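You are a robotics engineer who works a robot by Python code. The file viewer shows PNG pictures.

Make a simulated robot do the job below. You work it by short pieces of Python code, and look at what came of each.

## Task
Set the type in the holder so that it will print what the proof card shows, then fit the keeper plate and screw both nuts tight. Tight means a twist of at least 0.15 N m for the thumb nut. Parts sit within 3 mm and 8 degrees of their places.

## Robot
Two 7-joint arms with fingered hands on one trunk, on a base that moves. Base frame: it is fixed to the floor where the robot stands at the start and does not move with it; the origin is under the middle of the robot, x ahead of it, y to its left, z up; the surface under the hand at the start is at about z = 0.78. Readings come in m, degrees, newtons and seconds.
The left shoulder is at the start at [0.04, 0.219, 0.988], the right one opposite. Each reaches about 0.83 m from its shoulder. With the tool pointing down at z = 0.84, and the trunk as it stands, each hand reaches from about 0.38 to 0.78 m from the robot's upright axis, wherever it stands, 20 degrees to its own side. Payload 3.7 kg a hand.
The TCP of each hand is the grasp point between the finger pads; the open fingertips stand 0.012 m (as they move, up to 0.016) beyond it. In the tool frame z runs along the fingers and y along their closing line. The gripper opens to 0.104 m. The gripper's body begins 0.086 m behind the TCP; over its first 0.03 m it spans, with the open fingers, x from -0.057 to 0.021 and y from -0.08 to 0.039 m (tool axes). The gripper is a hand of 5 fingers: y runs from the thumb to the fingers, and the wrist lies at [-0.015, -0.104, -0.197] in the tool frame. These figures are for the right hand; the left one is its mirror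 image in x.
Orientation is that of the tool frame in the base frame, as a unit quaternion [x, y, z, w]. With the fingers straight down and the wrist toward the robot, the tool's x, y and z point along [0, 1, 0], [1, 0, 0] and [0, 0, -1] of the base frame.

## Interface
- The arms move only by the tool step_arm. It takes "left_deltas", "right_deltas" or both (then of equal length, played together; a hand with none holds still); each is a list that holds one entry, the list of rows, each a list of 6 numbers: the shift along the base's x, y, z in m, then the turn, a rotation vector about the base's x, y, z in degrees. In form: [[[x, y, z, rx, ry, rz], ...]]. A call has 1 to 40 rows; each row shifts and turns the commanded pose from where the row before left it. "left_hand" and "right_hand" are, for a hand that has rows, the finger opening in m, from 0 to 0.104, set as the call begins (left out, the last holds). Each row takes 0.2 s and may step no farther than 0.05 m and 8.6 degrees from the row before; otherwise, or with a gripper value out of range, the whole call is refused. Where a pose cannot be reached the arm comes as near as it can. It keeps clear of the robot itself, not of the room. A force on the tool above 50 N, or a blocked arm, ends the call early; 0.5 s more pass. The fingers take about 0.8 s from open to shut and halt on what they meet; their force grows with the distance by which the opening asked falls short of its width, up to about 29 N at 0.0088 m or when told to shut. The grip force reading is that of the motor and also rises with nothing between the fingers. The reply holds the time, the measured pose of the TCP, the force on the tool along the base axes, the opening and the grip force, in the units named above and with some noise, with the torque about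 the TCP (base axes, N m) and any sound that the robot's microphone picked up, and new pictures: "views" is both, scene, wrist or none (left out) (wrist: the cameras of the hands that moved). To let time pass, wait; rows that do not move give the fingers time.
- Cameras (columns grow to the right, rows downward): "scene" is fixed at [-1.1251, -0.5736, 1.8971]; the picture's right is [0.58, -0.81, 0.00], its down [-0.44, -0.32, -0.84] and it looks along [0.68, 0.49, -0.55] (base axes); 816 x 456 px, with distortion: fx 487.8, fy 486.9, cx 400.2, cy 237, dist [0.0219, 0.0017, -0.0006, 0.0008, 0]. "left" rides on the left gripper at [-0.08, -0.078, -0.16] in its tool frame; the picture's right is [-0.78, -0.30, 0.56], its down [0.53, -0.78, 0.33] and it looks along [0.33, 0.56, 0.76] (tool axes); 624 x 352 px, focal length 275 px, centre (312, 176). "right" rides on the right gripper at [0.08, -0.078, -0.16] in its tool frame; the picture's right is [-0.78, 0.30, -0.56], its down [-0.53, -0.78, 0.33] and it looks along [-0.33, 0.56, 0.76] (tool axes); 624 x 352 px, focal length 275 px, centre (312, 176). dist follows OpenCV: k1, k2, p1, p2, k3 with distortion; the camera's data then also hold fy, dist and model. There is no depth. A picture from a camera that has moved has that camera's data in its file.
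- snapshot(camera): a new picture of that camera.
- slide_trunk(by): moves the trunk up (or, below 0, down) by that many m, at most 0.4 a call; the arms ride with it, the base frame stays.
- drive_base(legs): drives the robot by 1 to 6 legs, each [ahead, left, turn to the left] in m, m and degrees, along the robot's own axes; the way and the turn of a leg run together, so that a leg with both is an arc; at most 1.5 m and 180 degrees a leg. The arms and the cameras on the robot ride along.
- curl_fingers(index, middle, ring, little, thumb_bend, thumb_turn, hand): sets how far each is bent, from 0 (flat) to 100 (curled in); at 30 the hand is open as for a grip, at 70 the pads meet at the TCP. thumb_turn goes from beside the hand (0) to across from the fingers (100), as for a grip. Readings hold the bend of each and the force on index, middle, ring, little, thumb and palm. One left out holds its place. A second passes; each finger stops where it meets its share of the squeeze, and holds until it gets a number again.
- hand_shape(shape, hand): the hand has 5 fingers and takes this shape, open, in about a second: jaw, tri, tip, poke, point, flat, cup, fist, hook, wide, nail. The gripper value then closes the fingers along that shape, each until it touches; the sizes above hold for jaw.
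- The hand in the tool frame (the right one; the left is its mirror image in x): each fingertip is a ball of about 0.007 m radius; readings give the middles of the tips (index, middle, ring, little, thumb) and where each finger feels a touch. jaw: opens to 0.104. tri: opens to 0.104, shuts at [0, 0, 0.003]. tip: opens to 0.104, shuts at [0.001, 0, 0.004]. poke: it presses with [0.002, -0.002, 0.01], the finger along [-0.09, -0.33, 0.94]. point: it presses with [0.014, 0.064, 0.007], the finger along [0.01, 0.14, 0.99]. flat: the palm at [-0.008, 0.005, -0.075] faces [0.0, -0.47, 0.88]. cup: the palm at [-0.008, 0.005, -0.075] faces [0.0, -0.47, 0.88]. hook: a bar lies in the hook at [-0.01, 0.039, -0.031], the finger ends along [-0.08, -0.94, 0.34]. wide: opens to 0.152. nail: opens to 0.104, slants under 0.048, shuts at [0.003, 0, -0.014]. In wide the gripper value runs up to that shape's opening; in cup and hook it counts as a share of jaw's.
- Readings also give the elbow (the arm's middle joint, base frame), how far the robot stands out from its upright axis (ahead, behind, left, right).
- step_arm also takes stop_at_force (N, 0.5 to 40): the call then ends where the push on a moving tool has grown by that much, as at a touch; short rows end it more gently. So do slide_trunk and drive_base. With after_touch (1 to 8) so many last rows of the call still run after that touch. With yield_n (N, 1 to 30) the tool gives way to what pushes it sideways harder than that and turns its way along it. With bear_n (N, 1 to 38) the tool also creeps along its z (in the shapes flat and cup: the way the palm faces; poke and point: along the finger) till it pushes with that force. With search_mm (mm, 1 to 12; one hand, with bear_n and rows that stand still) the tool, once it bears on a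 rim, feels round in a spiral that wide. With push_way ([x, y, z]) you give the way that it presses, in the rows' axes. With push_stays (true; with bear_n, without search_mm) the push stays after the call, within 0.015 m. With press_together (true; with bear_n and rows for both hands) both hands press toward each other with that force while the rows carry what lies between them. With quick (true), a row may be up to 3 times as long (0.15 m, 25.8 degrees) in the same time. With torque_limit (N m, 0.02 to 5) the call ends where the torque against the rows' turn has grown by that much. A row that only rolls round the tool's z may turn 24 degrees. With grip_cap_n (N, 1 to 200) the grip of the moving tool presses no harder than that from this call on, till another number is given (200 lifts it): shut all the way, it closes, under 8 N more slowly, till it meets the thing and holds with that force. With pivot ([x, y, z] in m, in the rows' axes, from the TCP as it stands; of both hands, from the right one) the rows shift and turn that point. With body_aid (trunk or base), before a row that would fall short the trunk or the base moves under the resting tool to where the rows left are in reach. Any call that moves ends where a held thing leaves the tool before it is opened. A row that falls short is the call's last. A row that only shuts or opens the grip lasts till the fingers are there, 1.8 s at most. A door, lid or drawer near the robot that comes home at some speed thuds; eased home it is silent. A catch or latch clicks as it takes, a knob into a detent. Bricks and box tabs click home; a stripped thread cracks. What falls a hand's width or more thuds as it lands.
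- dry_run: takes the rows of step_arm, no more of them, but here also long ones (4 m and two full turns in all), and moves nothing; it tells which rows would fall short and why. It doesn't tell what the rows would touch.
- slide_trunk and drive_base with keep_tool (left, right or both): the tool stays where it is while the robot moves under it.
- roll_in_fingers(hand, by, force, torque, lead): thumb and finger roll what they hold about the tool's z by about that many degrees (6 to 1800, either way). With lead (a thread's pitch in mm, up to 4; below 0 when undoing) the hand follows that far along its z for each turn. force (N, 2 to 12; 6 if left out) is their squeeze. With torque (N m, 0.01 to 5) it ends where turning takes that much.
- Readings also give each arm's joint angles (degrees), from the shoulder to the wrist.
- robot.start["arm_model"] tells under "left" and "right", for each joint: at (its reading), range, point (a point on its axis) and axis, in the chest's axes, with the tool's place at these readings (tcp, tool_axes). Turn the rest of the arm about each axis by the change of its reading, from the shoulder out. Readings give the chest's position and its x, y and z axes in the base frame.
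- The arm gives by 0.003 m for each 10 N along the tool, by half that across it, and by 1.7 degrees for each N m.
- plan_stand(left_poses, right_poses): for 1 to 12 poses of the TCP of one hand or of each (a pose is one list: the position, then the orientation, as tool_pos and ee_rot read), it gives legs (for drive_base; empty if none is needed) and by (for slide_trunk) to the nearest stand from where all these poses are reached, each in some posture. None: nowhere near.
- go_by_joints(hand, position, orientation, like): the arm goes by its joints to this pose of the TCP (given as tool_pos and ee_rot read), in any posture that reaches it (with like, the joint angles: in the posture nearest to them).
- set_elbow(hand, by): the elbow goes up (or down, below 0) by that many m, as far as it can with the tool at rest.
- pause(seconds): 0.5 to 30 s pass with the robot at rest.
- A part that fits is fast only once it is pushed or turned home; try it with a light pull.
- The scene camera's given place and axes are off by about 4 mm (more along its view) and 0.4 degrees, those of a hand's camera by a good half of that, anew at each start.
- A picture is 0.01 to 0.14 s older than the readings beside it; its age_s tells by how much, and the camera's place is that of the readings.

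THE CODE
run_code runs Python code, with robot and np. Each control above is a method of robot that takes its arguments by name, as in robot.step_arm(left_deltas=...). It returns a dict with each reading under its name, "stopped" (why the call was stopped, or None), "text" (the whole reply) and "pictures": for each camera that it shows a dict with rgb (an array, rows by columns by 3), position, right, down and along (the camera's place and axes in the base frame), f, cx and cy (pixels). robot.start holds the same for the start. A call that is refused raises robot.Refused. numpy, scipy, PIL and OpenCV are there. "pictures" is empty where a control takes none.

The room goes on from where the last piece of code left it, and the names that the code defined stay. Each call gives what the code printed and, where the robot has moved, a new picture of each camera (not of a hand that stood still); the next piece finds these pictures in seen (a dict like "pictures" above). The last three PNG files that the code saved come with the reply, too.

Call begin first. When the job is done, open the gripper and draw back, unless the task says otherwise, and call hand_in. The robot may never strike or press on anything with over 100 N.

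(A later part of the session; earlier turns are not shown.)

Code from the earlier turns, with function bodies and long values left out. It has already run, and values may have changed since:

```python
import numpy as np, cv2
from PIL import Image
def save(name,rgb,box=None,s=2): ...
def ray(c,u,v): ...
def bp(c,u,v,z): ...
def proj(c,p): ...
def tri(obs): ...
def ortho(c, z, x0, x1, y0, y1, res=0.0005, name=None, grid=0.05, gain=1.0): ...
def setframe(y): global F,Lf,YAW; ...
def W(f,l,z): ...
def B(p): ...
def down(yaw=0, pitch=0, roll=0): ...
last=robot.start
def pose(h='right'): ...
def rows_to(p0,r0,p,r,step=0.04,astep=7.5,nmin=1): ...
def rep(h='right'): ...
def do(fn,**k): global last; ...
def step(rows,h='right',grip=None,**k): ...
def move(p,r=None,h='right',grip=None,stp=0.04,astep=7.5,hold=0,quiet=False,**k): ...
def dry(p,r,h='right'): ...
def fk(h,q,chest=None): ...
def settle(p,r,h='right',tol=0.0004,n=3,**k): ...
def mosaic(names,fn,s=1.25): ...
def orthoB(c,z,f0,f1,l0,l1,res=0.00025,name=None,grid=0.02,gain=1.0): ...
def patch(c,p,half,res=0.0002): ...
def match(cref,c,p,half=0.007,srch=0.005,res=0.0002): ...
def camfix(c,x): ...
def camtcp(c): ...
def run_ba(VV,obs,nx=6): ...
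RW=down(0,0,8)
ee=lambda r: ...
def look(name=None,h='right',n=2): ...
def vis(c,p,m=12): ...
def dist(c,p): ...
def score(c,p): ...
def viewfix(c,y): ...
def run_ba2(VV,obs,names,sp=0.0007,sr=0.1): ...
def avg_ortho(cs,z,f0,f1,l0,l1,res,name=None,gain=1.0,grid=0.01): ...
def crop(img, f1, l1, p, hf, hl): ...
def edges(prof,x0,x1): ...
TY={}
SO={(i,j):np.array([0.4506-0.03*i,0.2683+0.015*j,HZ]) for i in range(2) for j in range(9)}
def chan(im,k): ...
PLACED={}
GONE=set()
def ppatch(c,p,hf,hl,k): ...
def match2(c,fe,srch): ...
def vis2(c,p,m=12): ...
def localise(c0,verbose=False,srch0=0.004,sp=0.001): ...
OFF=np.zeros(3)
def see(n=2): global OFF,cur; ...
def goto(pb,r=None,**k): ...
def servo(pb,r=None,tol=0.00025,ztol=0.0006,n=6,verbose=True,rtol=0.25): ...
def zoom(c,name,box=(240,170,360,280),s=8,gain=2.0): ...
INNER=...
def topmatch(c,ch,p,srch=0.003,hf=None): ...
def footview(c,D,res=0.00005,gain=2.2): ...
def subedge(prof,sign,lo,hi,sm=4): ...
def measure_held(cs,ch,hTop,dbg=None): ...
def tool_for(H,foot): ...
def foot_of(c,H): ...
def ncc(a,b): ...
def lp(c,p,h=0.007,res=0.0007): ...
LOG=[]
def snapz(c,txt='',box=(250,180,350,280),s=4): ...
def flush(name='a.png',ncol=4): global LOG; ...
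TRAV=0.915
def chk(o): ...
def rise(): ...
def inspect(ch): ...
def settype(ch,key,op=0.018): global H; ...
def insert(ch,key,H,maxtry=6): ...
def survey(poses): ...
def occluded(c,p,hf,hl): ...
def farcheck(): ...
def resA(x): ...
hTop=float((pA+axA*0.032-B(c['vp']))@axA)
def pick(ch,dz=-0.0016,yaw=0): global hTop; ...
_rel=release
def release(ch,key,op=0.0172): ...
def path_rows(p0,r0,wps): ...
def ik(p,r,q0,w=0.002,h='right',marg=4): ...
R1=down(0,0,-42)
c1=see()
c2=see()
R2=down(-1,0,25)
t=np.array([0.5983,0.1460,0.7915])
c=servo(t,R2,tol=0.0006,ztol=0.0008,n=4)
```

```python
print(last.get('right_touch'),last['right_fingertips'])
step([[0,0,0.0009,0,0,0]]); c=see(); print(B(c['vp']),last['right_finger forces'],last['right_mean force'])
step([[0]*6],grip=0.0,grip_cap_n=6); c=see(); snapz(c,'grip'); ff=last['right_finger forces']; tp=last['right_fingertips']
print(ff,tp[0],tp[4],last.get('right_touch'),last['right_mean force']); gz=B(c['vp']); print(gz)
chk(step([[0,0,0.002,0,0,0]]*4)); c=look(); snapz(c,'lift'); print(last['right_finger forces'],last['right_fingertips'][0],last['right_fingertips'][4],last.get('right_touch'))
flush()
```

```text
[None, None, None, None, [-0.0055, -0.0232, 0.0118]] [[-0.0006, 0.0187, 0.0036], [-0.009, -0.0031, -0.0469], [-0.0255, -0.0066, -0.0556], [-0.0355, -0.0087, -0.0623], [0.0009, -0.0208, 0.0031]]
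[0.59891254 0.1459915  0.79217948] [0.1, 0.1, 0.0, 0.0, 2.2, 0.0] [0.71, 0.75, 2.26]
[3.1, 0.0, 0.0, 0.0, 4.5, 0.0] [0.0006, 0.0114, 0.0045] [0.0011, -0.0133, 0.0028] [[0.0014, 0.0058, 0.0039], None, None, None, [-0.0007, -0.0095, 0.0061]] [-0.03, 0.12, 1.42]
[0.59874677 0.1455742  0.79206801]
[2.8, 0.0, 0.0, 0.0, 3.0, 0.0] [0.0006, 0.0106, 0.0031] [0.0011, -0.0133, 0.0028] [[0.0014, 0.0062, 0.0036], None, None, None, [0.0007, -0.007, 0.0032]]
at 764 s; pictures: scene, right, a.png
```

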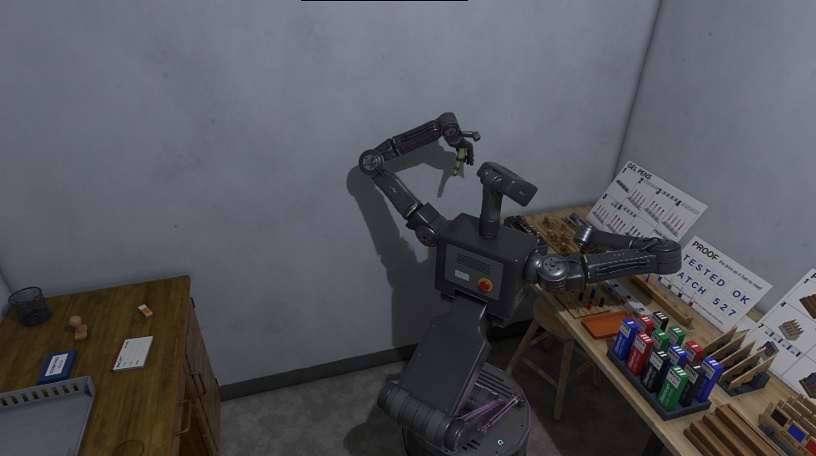

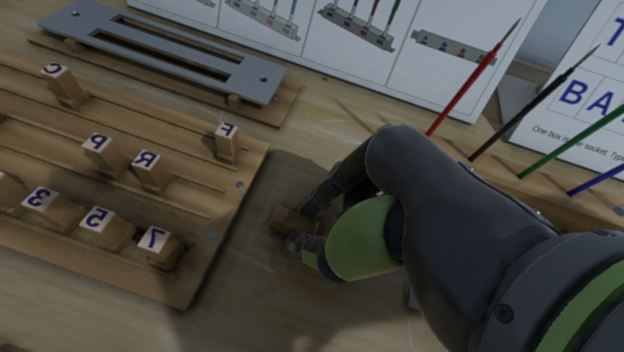

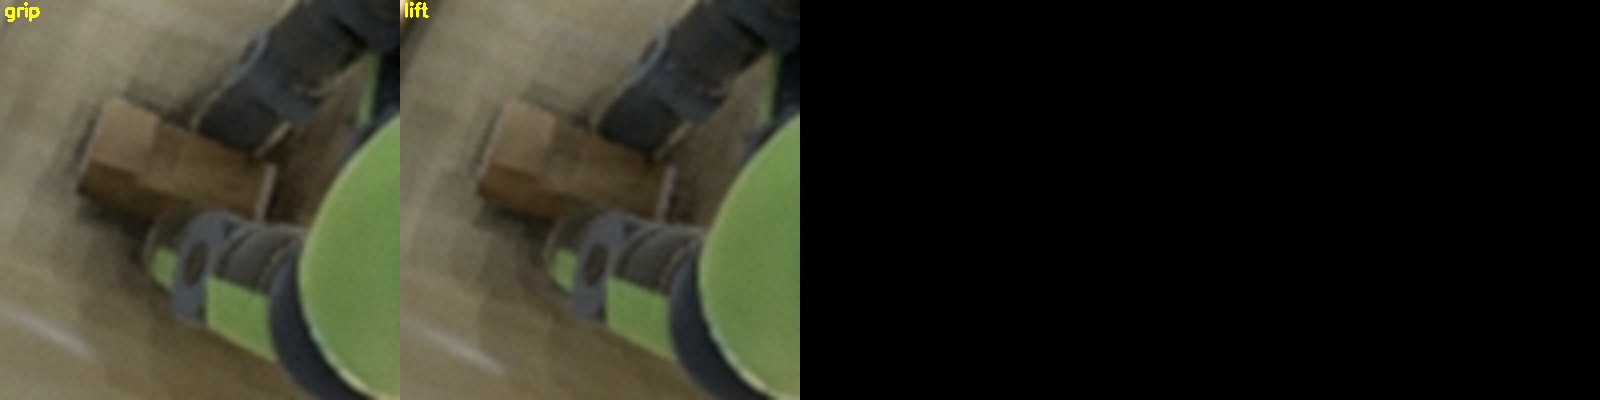

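```python
chk(step([[0,0,0.005,0,0,0]]*5))
chk(goto([0.60,0.137,0.826],R1,astep=4)); c=look(); snapz(c,'rolled'); print(last['right_finger forces']); rep()
o=step([[0,0,-0.0012,0,0,0]]*20,stop_at_force=1.5); rep(); c=look(); snapz(c,'touch'); print(last['right_mean force'])
assert o['stopped']
for i in range(6):
    a0=np.radians(-4.5+4.5*i);a1=a0+np.radians(4.5)
    fz=last['right_mean force'][2]
    d=W(0,0.0265*(np.sin(a1)-np.sin(a0)),0.0265*(np.cos(a1)-np.cos(a0))+(-0.0005 if fz<0.5 else 0.0004 if fz>1.8 else 0))
    o=step([list(d/2)+[0,0,0]]*2,stop_at_force=3); c=look(n=3); snapz(c,'arc%d'%i); print(np.round(B(last['right_mean force']),2),last['right_finger forces'],np.round(B(pose()[0]),4),o['stopped'])
    if o['stopped']: break
flush()
```

```text
[2.7, 0.0, 0.0, 0.0, 2.8, 0.0]
t=769.7 right B [0.599  0.1386 0.8278] F [0.3 0.5 0.1] w 0.0066 g 2.4 elbowB [ 0.524 -0.     1.12 ] stop: None
t=773.7 right B [0.5994 0.1385 0.8098] F [ 0.1 -0.6 -0.3] w 0.0067 g 3.0 elbowB [0.526 0.006 1.109] stop: stopped in row 17 (right hand): the force on the tool changed by as much as was asked; the commanded pose now lies on the row's line, as far along as the tool got
[-0.17, -0.06, 0.11]
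[-0.37  0.02  1.24] [2.8, 0.0, 0.1, 0.1, 2.9, 0.1] [0.5997 0.1414 0.8083] None
[-0.23 -0.09  0.65] [2.4, 0.0, 0.0, 0.0, 2.8, 0.1] [0.5989 0.1431 0.8083] None
[ 0.12 -0.09  0.19] [2.5, 0.0, 0.0, 0.0, 2.4, 0.0] [0.599  0.1448 0.8083] None
[0.31 0.01 1.17] [3.5, 0.1, 0.0, 0.0, 3.1, 0.1] [0.5994 0.1461 0.8074] None
[-0.29 -0.28  0.94] [2.9, 0.0, 0.0, 0.1, 3.4, 0.0] [0.5994 0.1504 0.8069] None
[-0.13  0.14  1.7 ] [3.0, 0.0, 0.0, 0.0, 3.0, 0.0] [0.5996 0.1513 0.8053] None
at 783 s; pictures: scene, right, a.png
```

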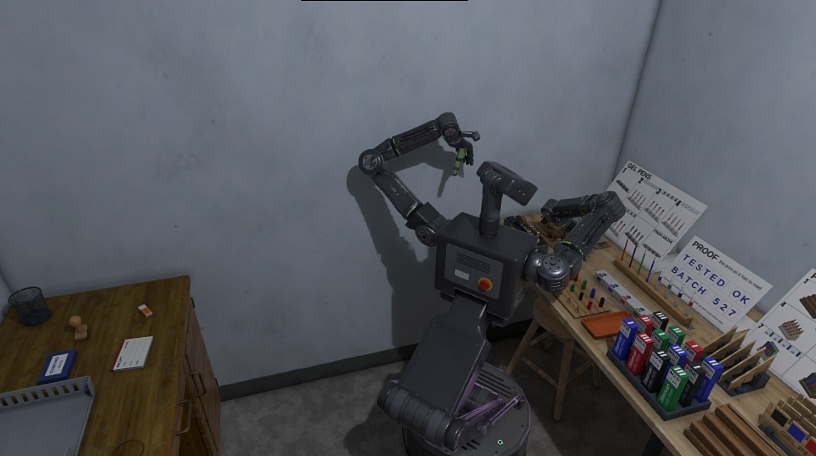

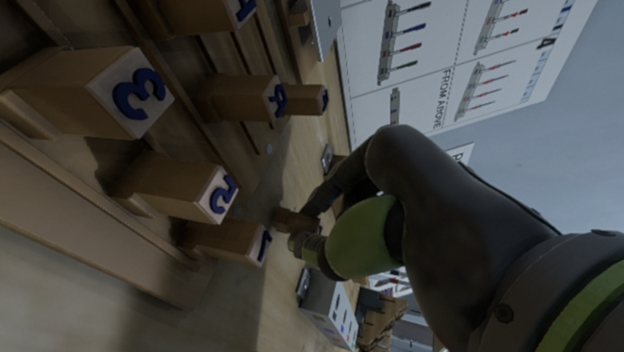

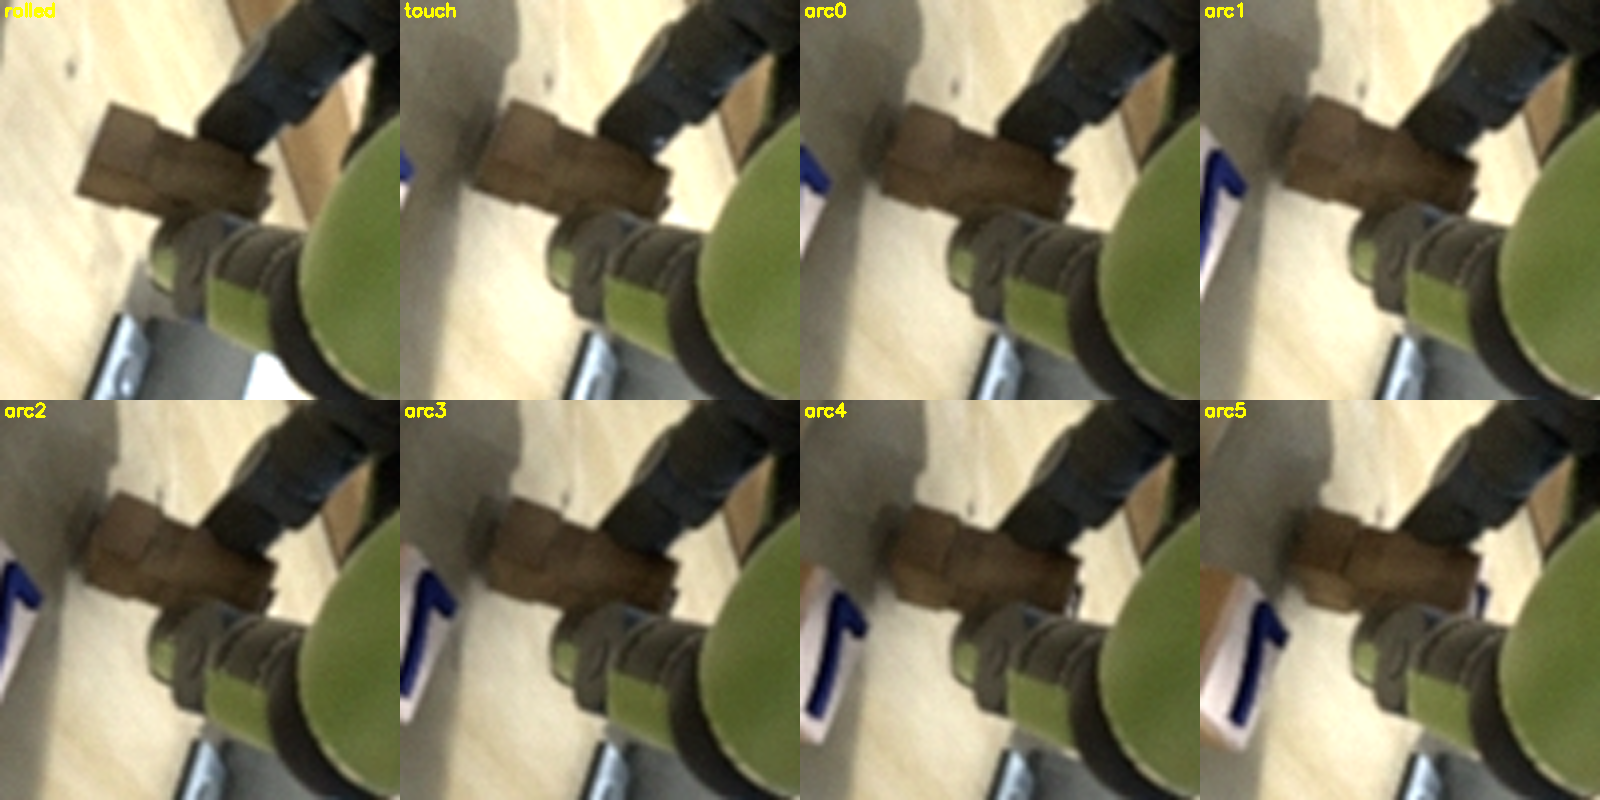

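```python
step([[0]*6]*3,grip=0.028); c=look(); snapz(c,'open'); print(last['right_finger forces'])
chk(step([[0,0,0.006,0,0,0]]*5+[[0,0,0.02,0,0,0]]*2))
chk(goto([0.61,0.12,0.87],RW,astep=6)); c1=see(); print(c1['n'])
orthoB(c1,0.812,0.56,0.64,0.11,0.19,0.0001,'b.png',gain=2,grid=0.01); flush()
```

```text
[0.0, 0.0, 0.1, 0.0, 0.0, 0.1]
2
at 790 s; pictures: scene, right, b.png, a.png
```

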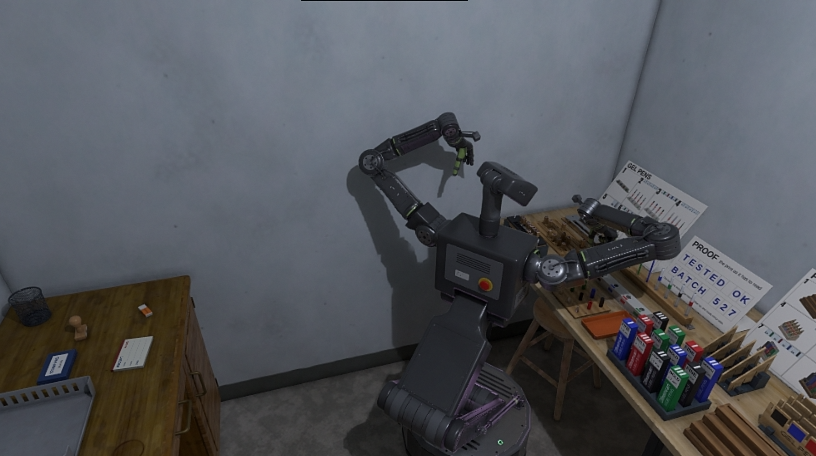

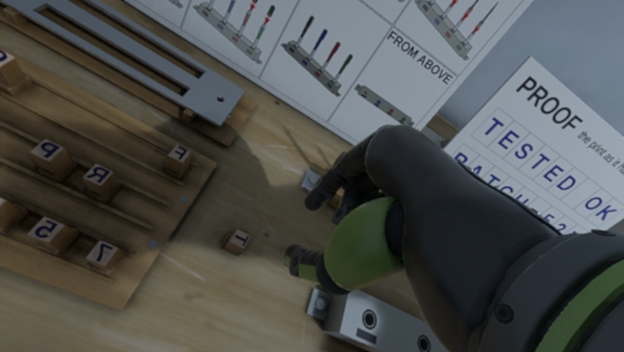

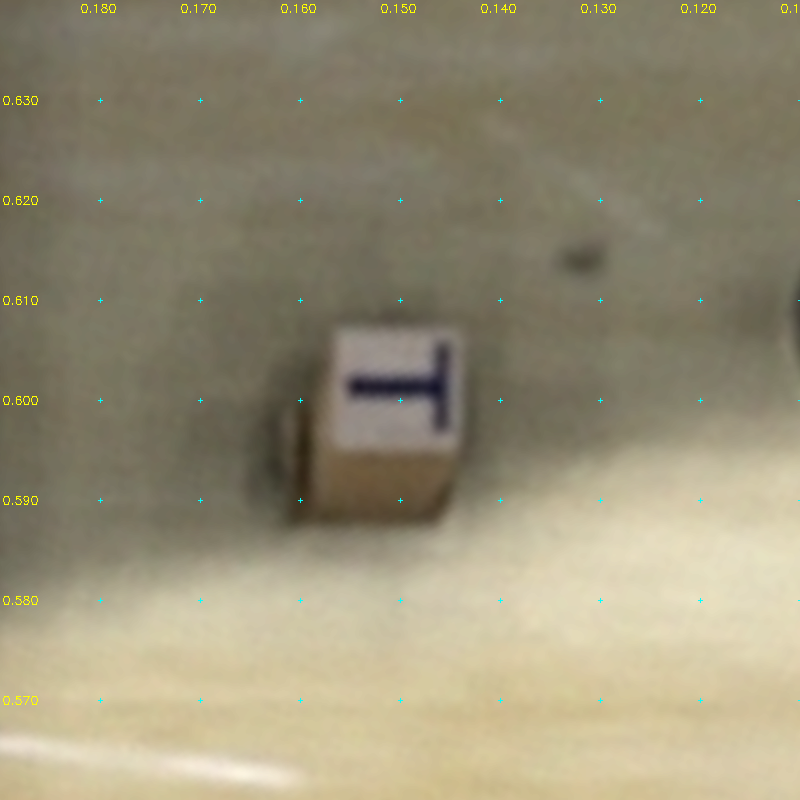

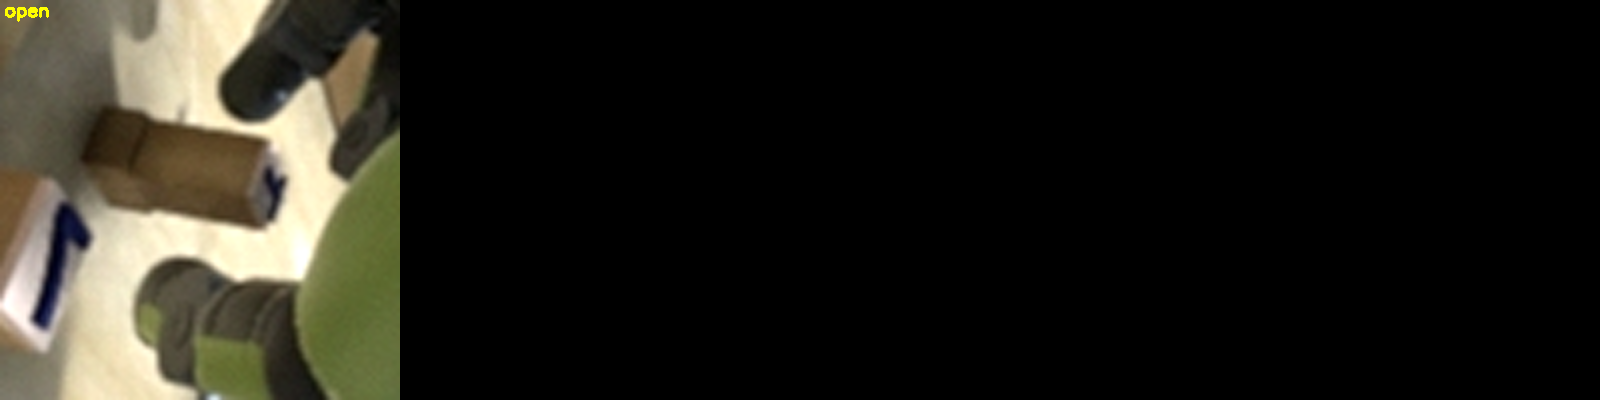

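```python
INNER['Tr']=dict(INNER['T']); INNER['Tr']['T']=np.ascontiguousarray(np.rot90(INNER['T']['T'],-1)); INNER['Tr']['hf'],INNER['Tr']['hl']=0.0054,0.0058
q,sc=topmatch(c1,'Tr',[0.6013,0.150,0.812]); print(q,sc)
R3=down(-90,0,8)
p0,r0=pose(); o=robot.dry_run(right_deltas=[path_rows(p0,r0,[(W(0.60,0.15,0.87),R3),(W(0.60,0.15,0.808),R3)])]); print(o['text'][:300])
assert 'every row' in o['text']
chk(goto([0.6013,0.150,0.87],R3,grip=0.025)); chk(goto([0.6013,0.150,0.835],R3,stp=0.015))
def relservo(ch,p,d,r,n=5,tol=0.0006):
    for i in range(n):
        c=see(); q,sc=topmatch(c,ch,p,srch=0.005); e=q+d-B(c['vp']); rv=(r*c['vr'].inv()).as_rotvec(degrees=True)
        print('  rel',i,c['n'],'sc %.2f'%sc,np.round(e*1000,1),'vp-tp',np.round(B(c['vp']-c['tp'])*1000,1))
        if sc<0.6: raise RuntimeError('no match')
        if np.abs(e[:2]).max()<tol and abs(e[2])<0.001: break
        if i<n-1: step([np.r_[W(*e),rv*(np.linalg.norm(rv)>0.4)]])
    return c
c=relservo('Tr',q,np.array([0,-0.0003,0.015]),R3,tol=0.001)
chk(step([[0,0,-0.006,0,0,0]]*3,stop_at_force=2.5))
c=relservo('Tr',q,np.array([0,-0.0003,-0.003]),R3); zoom(c,'a.png')
```

```text
[0.60087729 0.15021342 0.812     ] 0.9885404109954834
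every row is in reach
right fingertips at the last pose, as now bent (base frame): [[0.55, -0.269, 0.805], [0.552, -0.239, 0.855], [0.541, -0.227, 0.861], [0.532, -0.219, 0.865], [0.576, -0.235, 0.806]]
LOCALISE: few features 0
  rel 0 0 sc 0.96 [ 0.3  1.  -9.5] vp-tp [-0.3 -1.4 -1.6]
LOCALISE: few features 0
  rel 1 0 sc 0.97 [-0.1 -1.3 -0. ] vp-tp [-1.6 -2.2  0. ]
LOCALISE: few features 0
  rel 2 0 sc 0.95 [-0.1  1.3  0.2] vp-tp [ 0.6 -3.2 -0.2]
LOCALISE: few features 0
  rel 3 0 sc 0.95 [0.1 0.1 0.2] vp-tp [ 0.8 -3.1 -1.2]
LOCALISE: few features 0
  rel 0 0 sc 0.96 [-0.1  0.9 -1.6] vp-tp [-0.4 -2.7 -0. ]
LOCALISE: few features 0
  rel 1 0 sc 0.96 [1.3 0.3 1.5] vp-tp [-0.  -2.4 -0.5]
LOCALISE: few features 0
  rel 2 0 sc 0.96 [-0.8 -0.7 -1.5] vp-tp [-1.1 -2.7 -0.2]
LOCALISE: few features 0
  rel 3 0 sc 0.97 [0.4 0.3 1. ] vp-tp [ 0.5 -3.8  0.4]
LOCALISE: few features 0
  rel 4 0 sc 0.97 [ 0.1  0.1 -0. ] vp-tp [-0.9 -2.9  0.7]
at 804 s; pictures: scene, right, a.png
```

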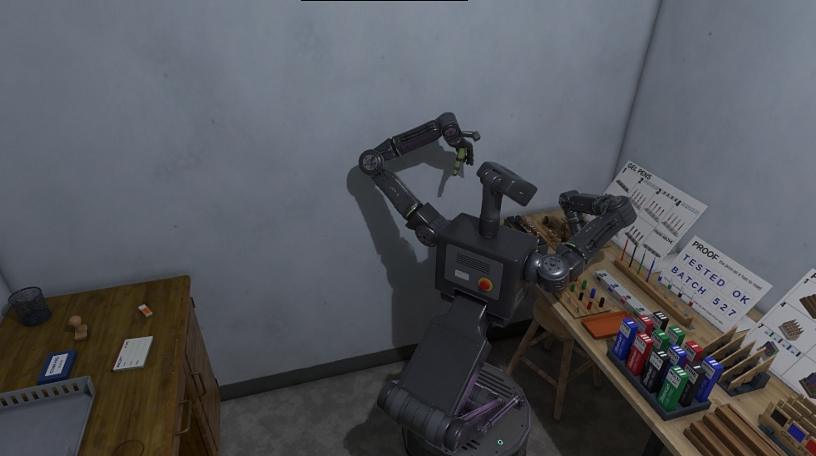

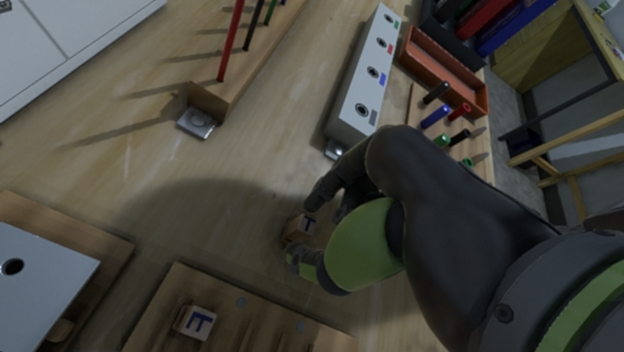

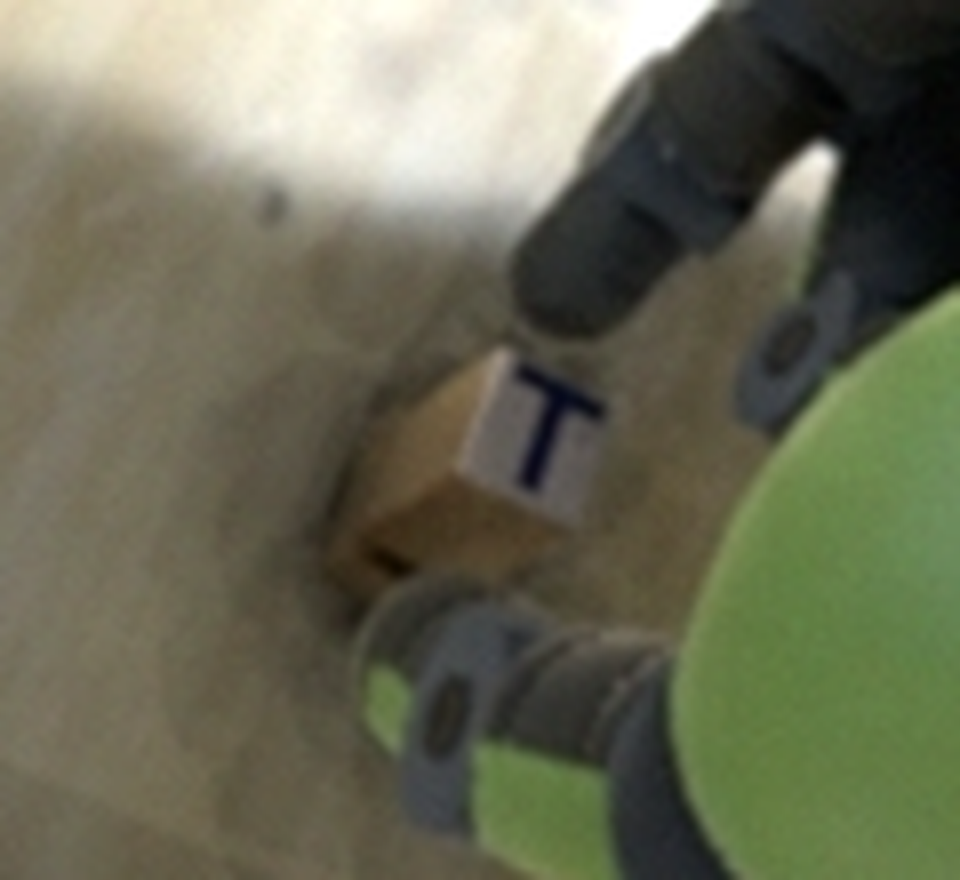

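```python
def gripstate(): 
    ff=last['right_finger forces']; tp=last['right_fingertips']; return 'f %.1f %.1f idx %s th %s'%(ff[0],ff[4],tp[0],tp[4])
def rise():
    b=B(pose()[0]+OFF)
    if b[2]<TRAV-0.004: chk(goto([b[0],b[1],TRAV],pose()[1],stp=0.015))
def inspect(ch):
    chk(goto([0.43,0.408,TRAV],stp=0.022,astep=6)); chk(goto([0.43,0.408,0.906]))
    cs=[see(1),see(1)]; H=measure_held(cs,ch,hTop,True); print('  ',gripstate())
    LOG.append(cv2.resize(H['im'][60:620],(400,400)))
    if H['sc']<0.7 or H['resid']>0.15 or abs(H['yaw'])>9 or np.abs(H['tilt']).max()>8: raise RuntimeError('odd held pose')
    return H
step([[0]*6],grip=0.0,grip_cap_n=7); c=look(); snapz(c,'grip'); print(gripstate()); hTop=0.003
chk(step([[0,0,0.003,0,0,0]]*3)); c=look(); snapz(c,'lift'); print(gripstate())
chk(goto([0.60,0.15,0.85],R3,stp=0.01)); chk(goto([0.58,0.15,0.86],RW,astep=5)); c=look(); snapz(c,'turned'); print(gripstate())
try:
    rise(); H=inspect('T')
finally: flush()
```

```text
f 6.0 6.1 idx [0.001, 0.009, 0.0032] th [-0.0001, -0.014, 0.0025]
f 6.0 6.0 idx [0.001, 0.009, 0.0032] th [-0.0001, -0.014, 0.0025]
f 6.1 6.1 idx [0.001, 0.009, 0.0032] th [-0.0001, -0.014, 0.0025]
  held T top [-0.4  1. ] foot [-1.97  2.45] yaw e/t 2.0 1.0 tilt [ 2.8 -2.6] sc 0.98 resid 0.04
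   f 6.1 6.0 idx [0.0019, 0.0098, 0.0037] th [0.0002, -0.0129, 0.0025]
at 820 s; pictures: scene, right, a.png
```

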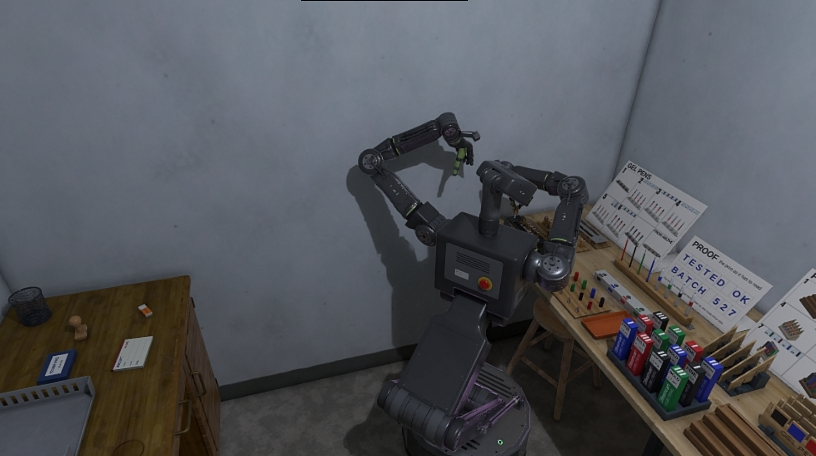

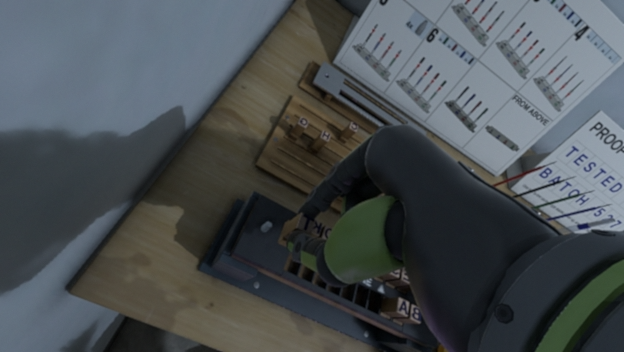

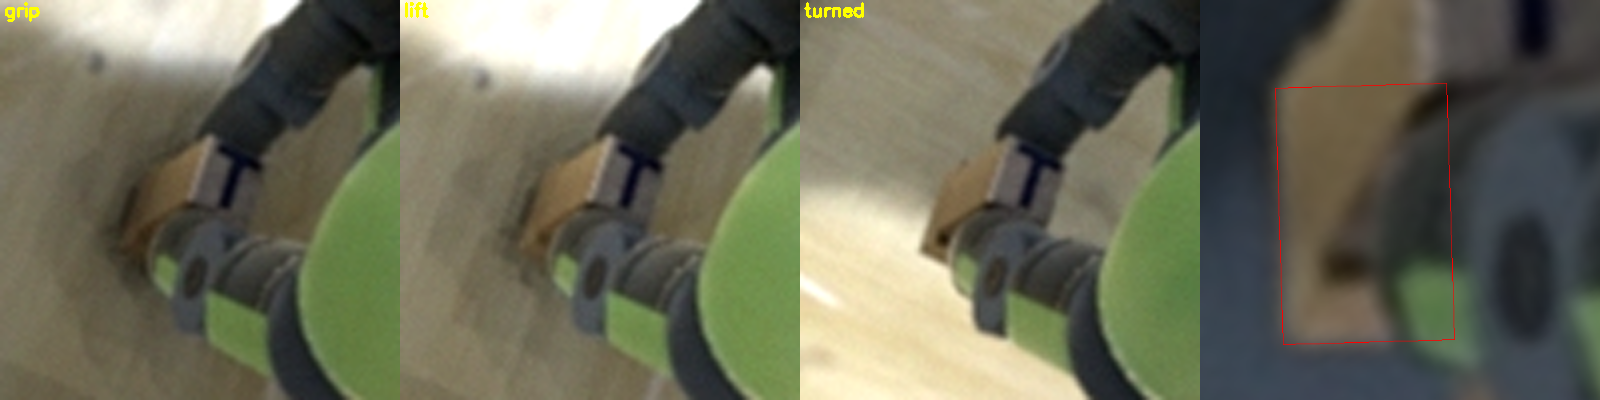

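```python
def insert(ch,key,H,maxtry=6,depth=0.0066):
    so=SO[key]
    pb,r=tool_for(H,so+[0,0.003,0.036]); pb[2]=max(pb[2],TRAV); rise(); chk(goto(pb,r,stp=0.022))
    pb,r=tool_for(H,so+[0,0.003,0.028]); servo(pb,r,tol=0.001,ztol=0.0015,n=4,verbose=False)
    chk(step([W(0,-0.001,-0.011).tolist()+[0,0,0]]*2,stop_at_force=2.5))
    offs=[(0,0),(0,0),(-0.0003,0.0003),(0.0003,0),(0,0.0005),(0,-0.0005)]
    for tr in range(maxtry):
        o2=np.array([*offs[tr],0])
        pb,r=tool_for(H,so+o2+[0,0,0.0016]); c=servo(pb,r,tol=0.00035,ztol=0.0008,n=8,verbose=False)
        e=foot_of(c,H)-so; tr_=[np.round(e*1000,1).tolist()]; n=c['n']
        for i in range(10):
            cor=-(e-o2)*[1,1,0]; cor=np.where(np.abs(cor)>0.00025,np.clip(cor*0.6,-0.0007,0.0007),0)
            dz=0.001
            o=step([W(cor[0],cor[1],-dz).tolist()+[0,0,0],[0,0,-dz,0,0,0]],stop_at_force=2.0)
            c=see(); e=foot_of(c,H)-so; fz=last['right_mean force'][2]; tr_.append(np.round(e*1000,1).tolist()+[fz])
            if fz>1.2 or (o['stopped'] and fz>0.6) or e[2]<-depth+0.0008: break
        print('  try',tr,'n',n,tr_)
        if e[2]<-0.0048: break
        snapz(c,'stuck')
        step([[0,0,(0.002-e[2])/2,0,0,0]]*2)
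    else: raise RuntimeError('could not insert')
    snapz(c,'in '+ch)
    return c
release=_rel
try:
    insert('T',(1,2),H); release('T',(1,2)); farcheck()
finally: flush()
```

```text
try 0 n 31 [[-0.1, 0.0, 0.8], [-0.7, -0.1, -0.8, 0.47], [0.1, 0.2, -3.3, 0.03], [0.4, -0.2, -4.1, -0.18], [-0.2, 1.1, -7.1, -0.23]]
  released sh 0.0 0.0 0.0 tips [0.0009, 0.0161, 0.0038] [-0.0001, -0.0167, 0.003] 
  after 6 mm [ 1.  -0.8] sc 0.79 [0.1, 0.0, 0.0, 0.0, 0.0, 0.1]
  placed T [ 0.43 -0.67] sc 0.67
  far row [(3, [-0.2, -0.2]), (4, [-0.1, -0.0]), (5, [-0.1, -0.1]), (7, [0.1, -0.1]), (8, [0.2, -0.0])]
at 846 s; pictures: scene, right, a.png
```

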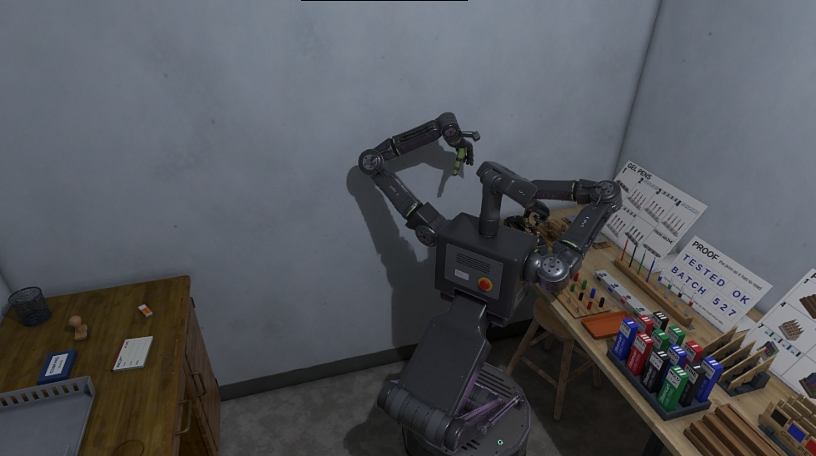

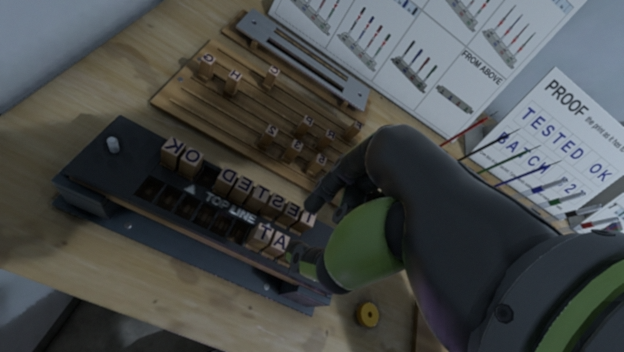

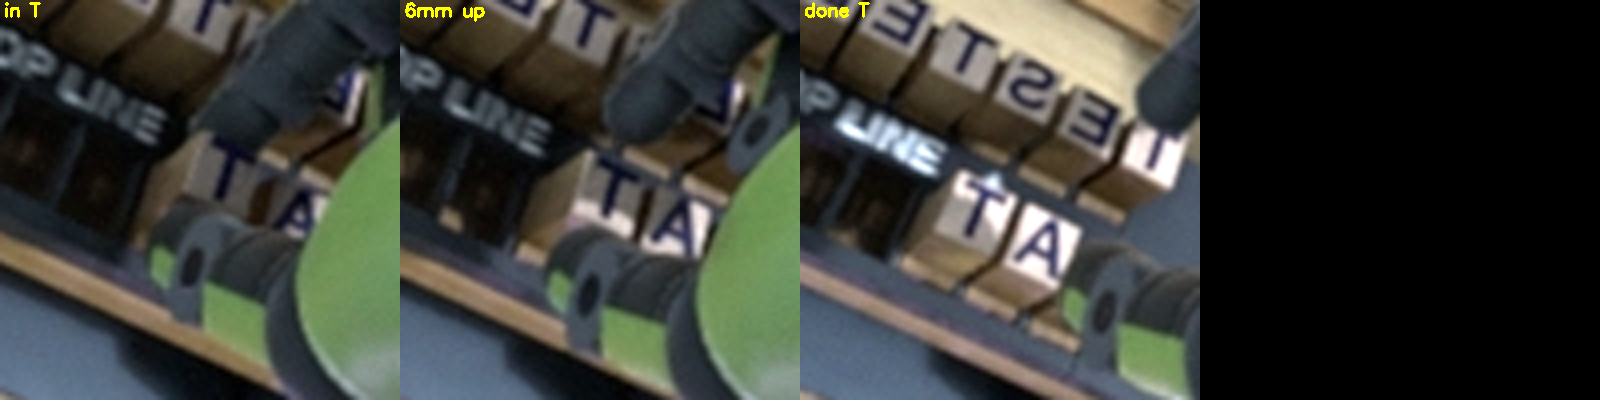

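```python
def pick(ch,dz=-0.0032):
    global hTop
    p=TY[ch].copy(); rise(); r=RW
    chk(goto([p[0],p[1],TRAV],r,grip=0.024)); chk(goto([p[0],p[1],p[2]+0.03],r)); c=see()
    q,sc=topmatch(c,ch,p)
    print(' pick',ch,'seen off',None if q is None else np.round((q-p)[:2]*1000,1),'sc %.2f'%sc,'n',c['n'])
    if q is None or np.abs((q-p)[:2]).max()>0.0015: raise RuntimeError('type not where expected')
    t=np.array([p[0]+0.0003,p[1]-0.0002,p[2]+dz])
    servo(t+[0,0,0.018],r,tol=0.001,ztol=0.0015,n=4,verbose=False)
    GONE.add(ch)
    chk(step([[0,0,-0.009,0,0,0]]*2,stop_at_force=3))
    c=servo(t,r,tol=0.0005,ztol=0.0007,n=6,verbose=False)
    e=B(c['vp'])-t; q,sc=topmatch(c,ch,p)
    print('  type rel. to hand',np.round((q-B(c['vp']))*1000,1),'sc %.2f'%sc,'z vis/read %.4f %.4f'%(c['vp'][2],c['tp'][2]))
    if np.abs(e).max()>0.0015 or np.abs((q-B(c['vp']))[:2]).max()>0.0018: raise RuntimeError('pick pose off %s'%e)
    step([[0]*6],grip=0.0,grip_cap_n=7); c2=see(); ff=last['right_finger forces']; tp=last['right_fingertips']
    hTop=p[2]-(B(c['vp'])[2]+B(c2['vp'])[2])/2; snapz(c2,'grip '+ch)
    print('  grip',gripstate(),'hTop %.4f'%hTop,'n',c['n'])
    if min(ff[0],ff[4])<3.5 or tp[0][1]-tp[4][1]<0.020: raise RuntimeError('bad grip')
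    chk(step([[0,0,0.003,0,0,0]]*4+[[0]*6])); c3=see(); b=B(c3['vp']); q,sc=topmatch(c3,ch,b+[0,0,hTop],srch=0.004,hf=0.0044)
    print('  lifted',gripstate(),None if q is None else np.round((q-b)[:2]*1000,1),'sc %.2f'%sc)
    if q is None or np.abs((q-b)[:2]).max()>0.003: raise RuntimeError('shifted in the fingers')
    rise()
try:
    settype('C',(1,3),op=0.0172); farcheck()
finally: flush()
```

```text
pick C seen off [ 0.  -0.1] sc 0.72 n 13
  type rel. to hand [-0.2 -0.2  3.4] sc 0.95 z vis/read 0.8169 0.8188
  grip f 6.4 6.3 idx [0.0013, 0.0106, 0.0041] th [0.0, -0.012, 0.0028] hTop 0.0035 n 13
  lifted f 6.3 6.4 idx [0.0013, 0.0106, 0.0041] th [0.0, -0.012, 0.0028] [-1.7 -0.4] sc 0.95
  held C top [-1.6 -0.4] foot [-0.54  0.64] yaw e/t 2.9 2.0 tilt [-1.9 -1.9] sc 0.95 resid 0.02
   f 6.4 6.4 idx [0.0013, 0.0106, 0.0041] th [0.0, -0.012, 0.0028]
  try 0 n 27 [[-0.1, -0.3, 1.4], [-0.0, 0.3, -0.1, -0.14], [0.2, -0.2, -1.0, -0.07], [0.5, -0.5, -3.0, 0.13], [-0.1, 0.3, -5.6, 0.36], [-0.7, -0.7, -7.3, 0.21]]
  released sh 0.0 3.1 0.0 tips [0.0012, 0.0155, 0.0047] [0.0008, -0.0158, 0.0023] [[0.0003, 0.0293, -0.0072], None, None, None, None]
  released sh -0.8 3.1 0.1 tips [0.0001, 0.0167, 0.0041] [0.0008, -0.0158, 0.0023] [[-0.0002, 0.0292, -0.0076], None, None, None, None]
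  released sh -0.8 2.7 0.1 tips [0.0001, 0.0167, 0.0041] [0.0008, -0.0158, 0.0023] [[0.0004, 0.0293, -0.0084], None, None, None, None]
  released sh -0.8 2.4 0.0 tips [-0.0003, 0.0176, 0.0047] [0.0008, -0.0158, 0.0023] [[0.0012, 0.0293, -0.0075], None, None, None, None]
  after 6 mm [-0.  -0.6] sc 0.80 [0.1, 0.1, 0.0, 0.0, 0.0, 0.1]
  placed C [-0.32 -0.4 ] sc 0.71
  took 74 s
  far row [(4, [-0.0, 0.0]), (5, [-0.1, 0.0]), (7, [0.0, -0.0]), (8, [0.0, -0.0])]
at 886 s; pictures: scene, right, a.png
```

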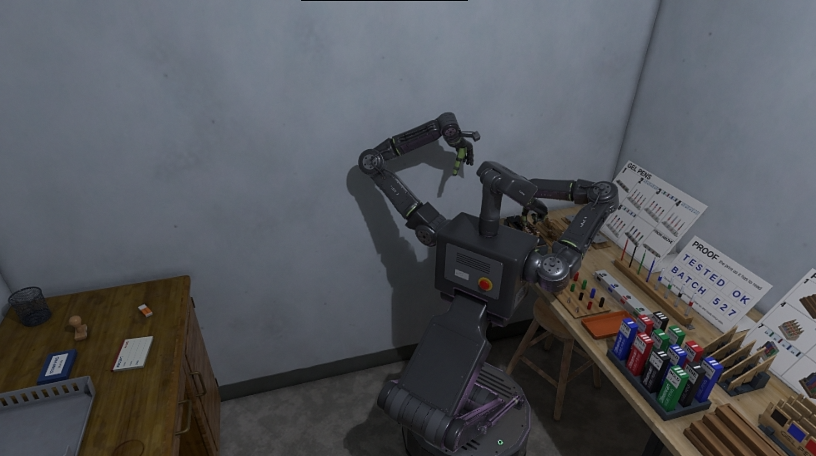

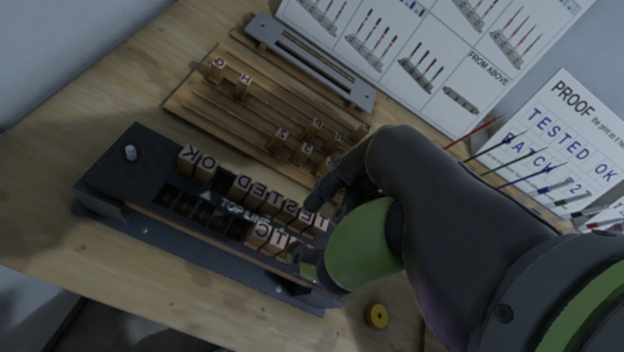

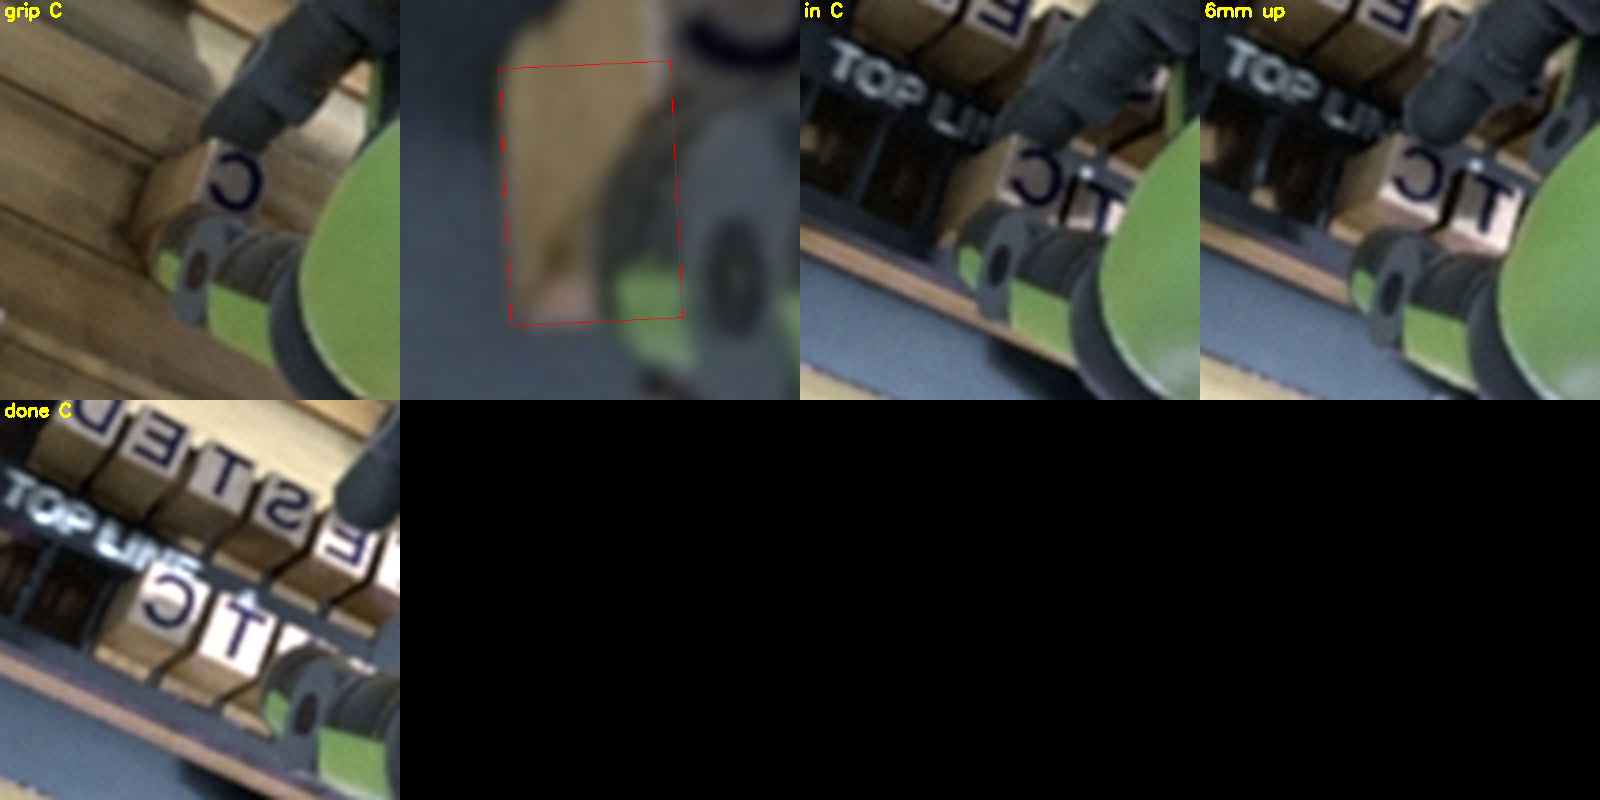

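```python
def release(ch,key,op=0.0172):
    so=SO[key]; b=B(cur['vp'])
    sh=np.clip(so[0]-0.0006-b[0],-0.0025,0.0025)
    if sh<-0.0004: step([W(max(sh,-0.0015),0,0).tolist()+[0,0,0]]); sh=sh-max(sh,-0.0015)
    step([W(sh,0,0).tolist()+[0,0,0],[0]*6,[0]*6],grip=op)
    for i in range(3):
        ff=last['right_finger forces']; tp=last['right_fingertips']; to=last.get('right_touch')
        print('  released',gripstate(),to if max(ff)>0.2 else '')
        if max(ff[0],ff[4])<0.25: break
        k=0 if ff[0]>ff[4] else 4
        if k==0 and to and to[0] and to[0][1]>0.024: step([W(-0.0004,0,0.0015).tolist()+[0,0,0],[0]*6]); continue
        sh=-0.0008*np.sign(to[k][1]-tp[k][1]) if to and to[k] else 0
        step([W(sh,0,0).tolist()+[0,0,0],[0]*6])
    chk(step([[0,0,0.002,0,0,0]]*3)); c=see(); snapz(c,'6mm up')
    q,sc=topmatch(c,ch,so+[0,0,0.0225],srch=0.005,hf=0.0044); print('  after 6 mm',None if q is None else np.round((q-so)[:2]*1000,1),'sc %.2f'%sc,last['right_finger forces'])
    if q is None or np.abs((q-so)[:2]).max()>0.002: raise RuntimeError('type follows?')
    chk(step([[0,0,0.002,0,0,0]]*2)); chk(step([[0,0,0.006,0,0,0]]*2,grip=0.024)); PLACED[key]=ch
    chk(goto([so[0]+0.022,so[1]-0.025,0.905])); c=see()
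    q,sc=topmatch(c,ch,so+[0,0,0.0225]); snapz(c,'done '+ch,(210,190,310,290))
    print('  placed',ch,None if q is None else np.round((q-so)[:2]*1000,2),'sc %.2f'%sc)
    if q is None or np.abs((q-so)[:2]).max()>0.0015: raise RuntimeError('check placed type')
try:
    settype('H',(1,4),op=0.0172); farcheck()
    settype('5',(1,6),op=0.0172); farcheck()
finally: flush()
```

```text
pick H seen off [ 0.1 -0.2] sc 0.93 n 12
  type rel. to hand [-0.5  0.2  3.2] sc 0.96 z vis/read 0.8171 0.8185
  grip f 6.0 5.9 idx [0.0012, 0.0109, 0.0043] th [-0.0001, -0.0144, 0.003] hTop 0.0033 n 10
  lifted f 5.9 6.1 idx [0.0012, 0.0109, 0.0043] th [-0.0001, -0.0144, 0.003] [-2.1  0.2] sc 0.95
  held H top [-1.8  0.2] foot [-1.22  0.57] yaw e/t 3.4 2.0 tilt [-1.  -0.7] sc 0.96 resid 0.05
   f 6.5 6.3 idx [0.0012, 0.0109, 0.0043] th [-0.0004, -0.0128, 0.0031]
  try 0 n 22 [[0.4, 0.3, 1.5], [0.2, 0.6, -0.3, 0.42], [0.6, 0.1, -2.4, 0.14], [0.3, -0.2, -3.7, -0.44], [0.9, 0.1, -6.3, 0.18]]
  released f 0.1 0.0 idx [-0.0001, 0.0164, 0.0034] th [0.0005, -0.0159, 0.0017] 
  after 6 mm [ 0.3 -0.8] sc 0.90 [0.0, 0.1, 0.0, 0.0, 0.0, 0.0]
  placed H [ 0.25 -0.55] sc 0.80
  took 76 s
  far row [(4, [-0.0, -0.1]), (5, [0.0, 0.1]), (7, [-0.1, -0.0]), (8, [-0.1, -0.0])]
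 pick 5 seen off [-0. -0.] sc 0.96 n 19
  type rel. to hand [-0.1 -0.5  3.4] sc 0.95 z vis/read 0.8169 0.8179
  grip f 6.6 6.6 idx [0.0009, 0.0119, 0.0036] th [0.0004, -0.0111, 0.0022] hTop 0.0035 n 9
  lifted f 6.5 6.6 idx [0.0009, 0.0119, 0.0036] th [0.0004, -0.0111, 0.0022] [ 1.4 -0.7] sc 0.94
  held 5 top [ 1.6 -0.6] foot [0.06 0.15] yaw e/t 1.9 3.0 tilt [ 2.8 -1.3] sc 0.96 resid 0.03
   f 6.4 6.4 idx [0.0009, 0.0119, 0.0036] th [0.0004, -0.0111, 0.0022]
  try 0 n 16 [[-0.6, -0.5, 1.7], [0.2, -1.0, -0.3, 0.41], [0.2, -0.2, -1.1, 0.51], [-0.2, 0.5, -3.2, 0.19], [0.4, -0.1, -4.5, -0.02], [0.7, -0.0, -7.4, -0.05]]
  released f 0.1 0.0 idx [0.0002, 0.0161, 0.0042] th [0.0002, -0.0174, 0.0025] 
  after 6 mm [-0.2  0.2] sc 0.96 [0.0, 0.0, 0.1, 0.0, 0.0, 0.0]
  placed 5 [-0.24  0.43] sc 0.86
  took 88 s
  far row [(7, [0.0, 0.1]), (8, [-0.2, 0.0])]
at 967 s; pictures: scene, right, a.png
```

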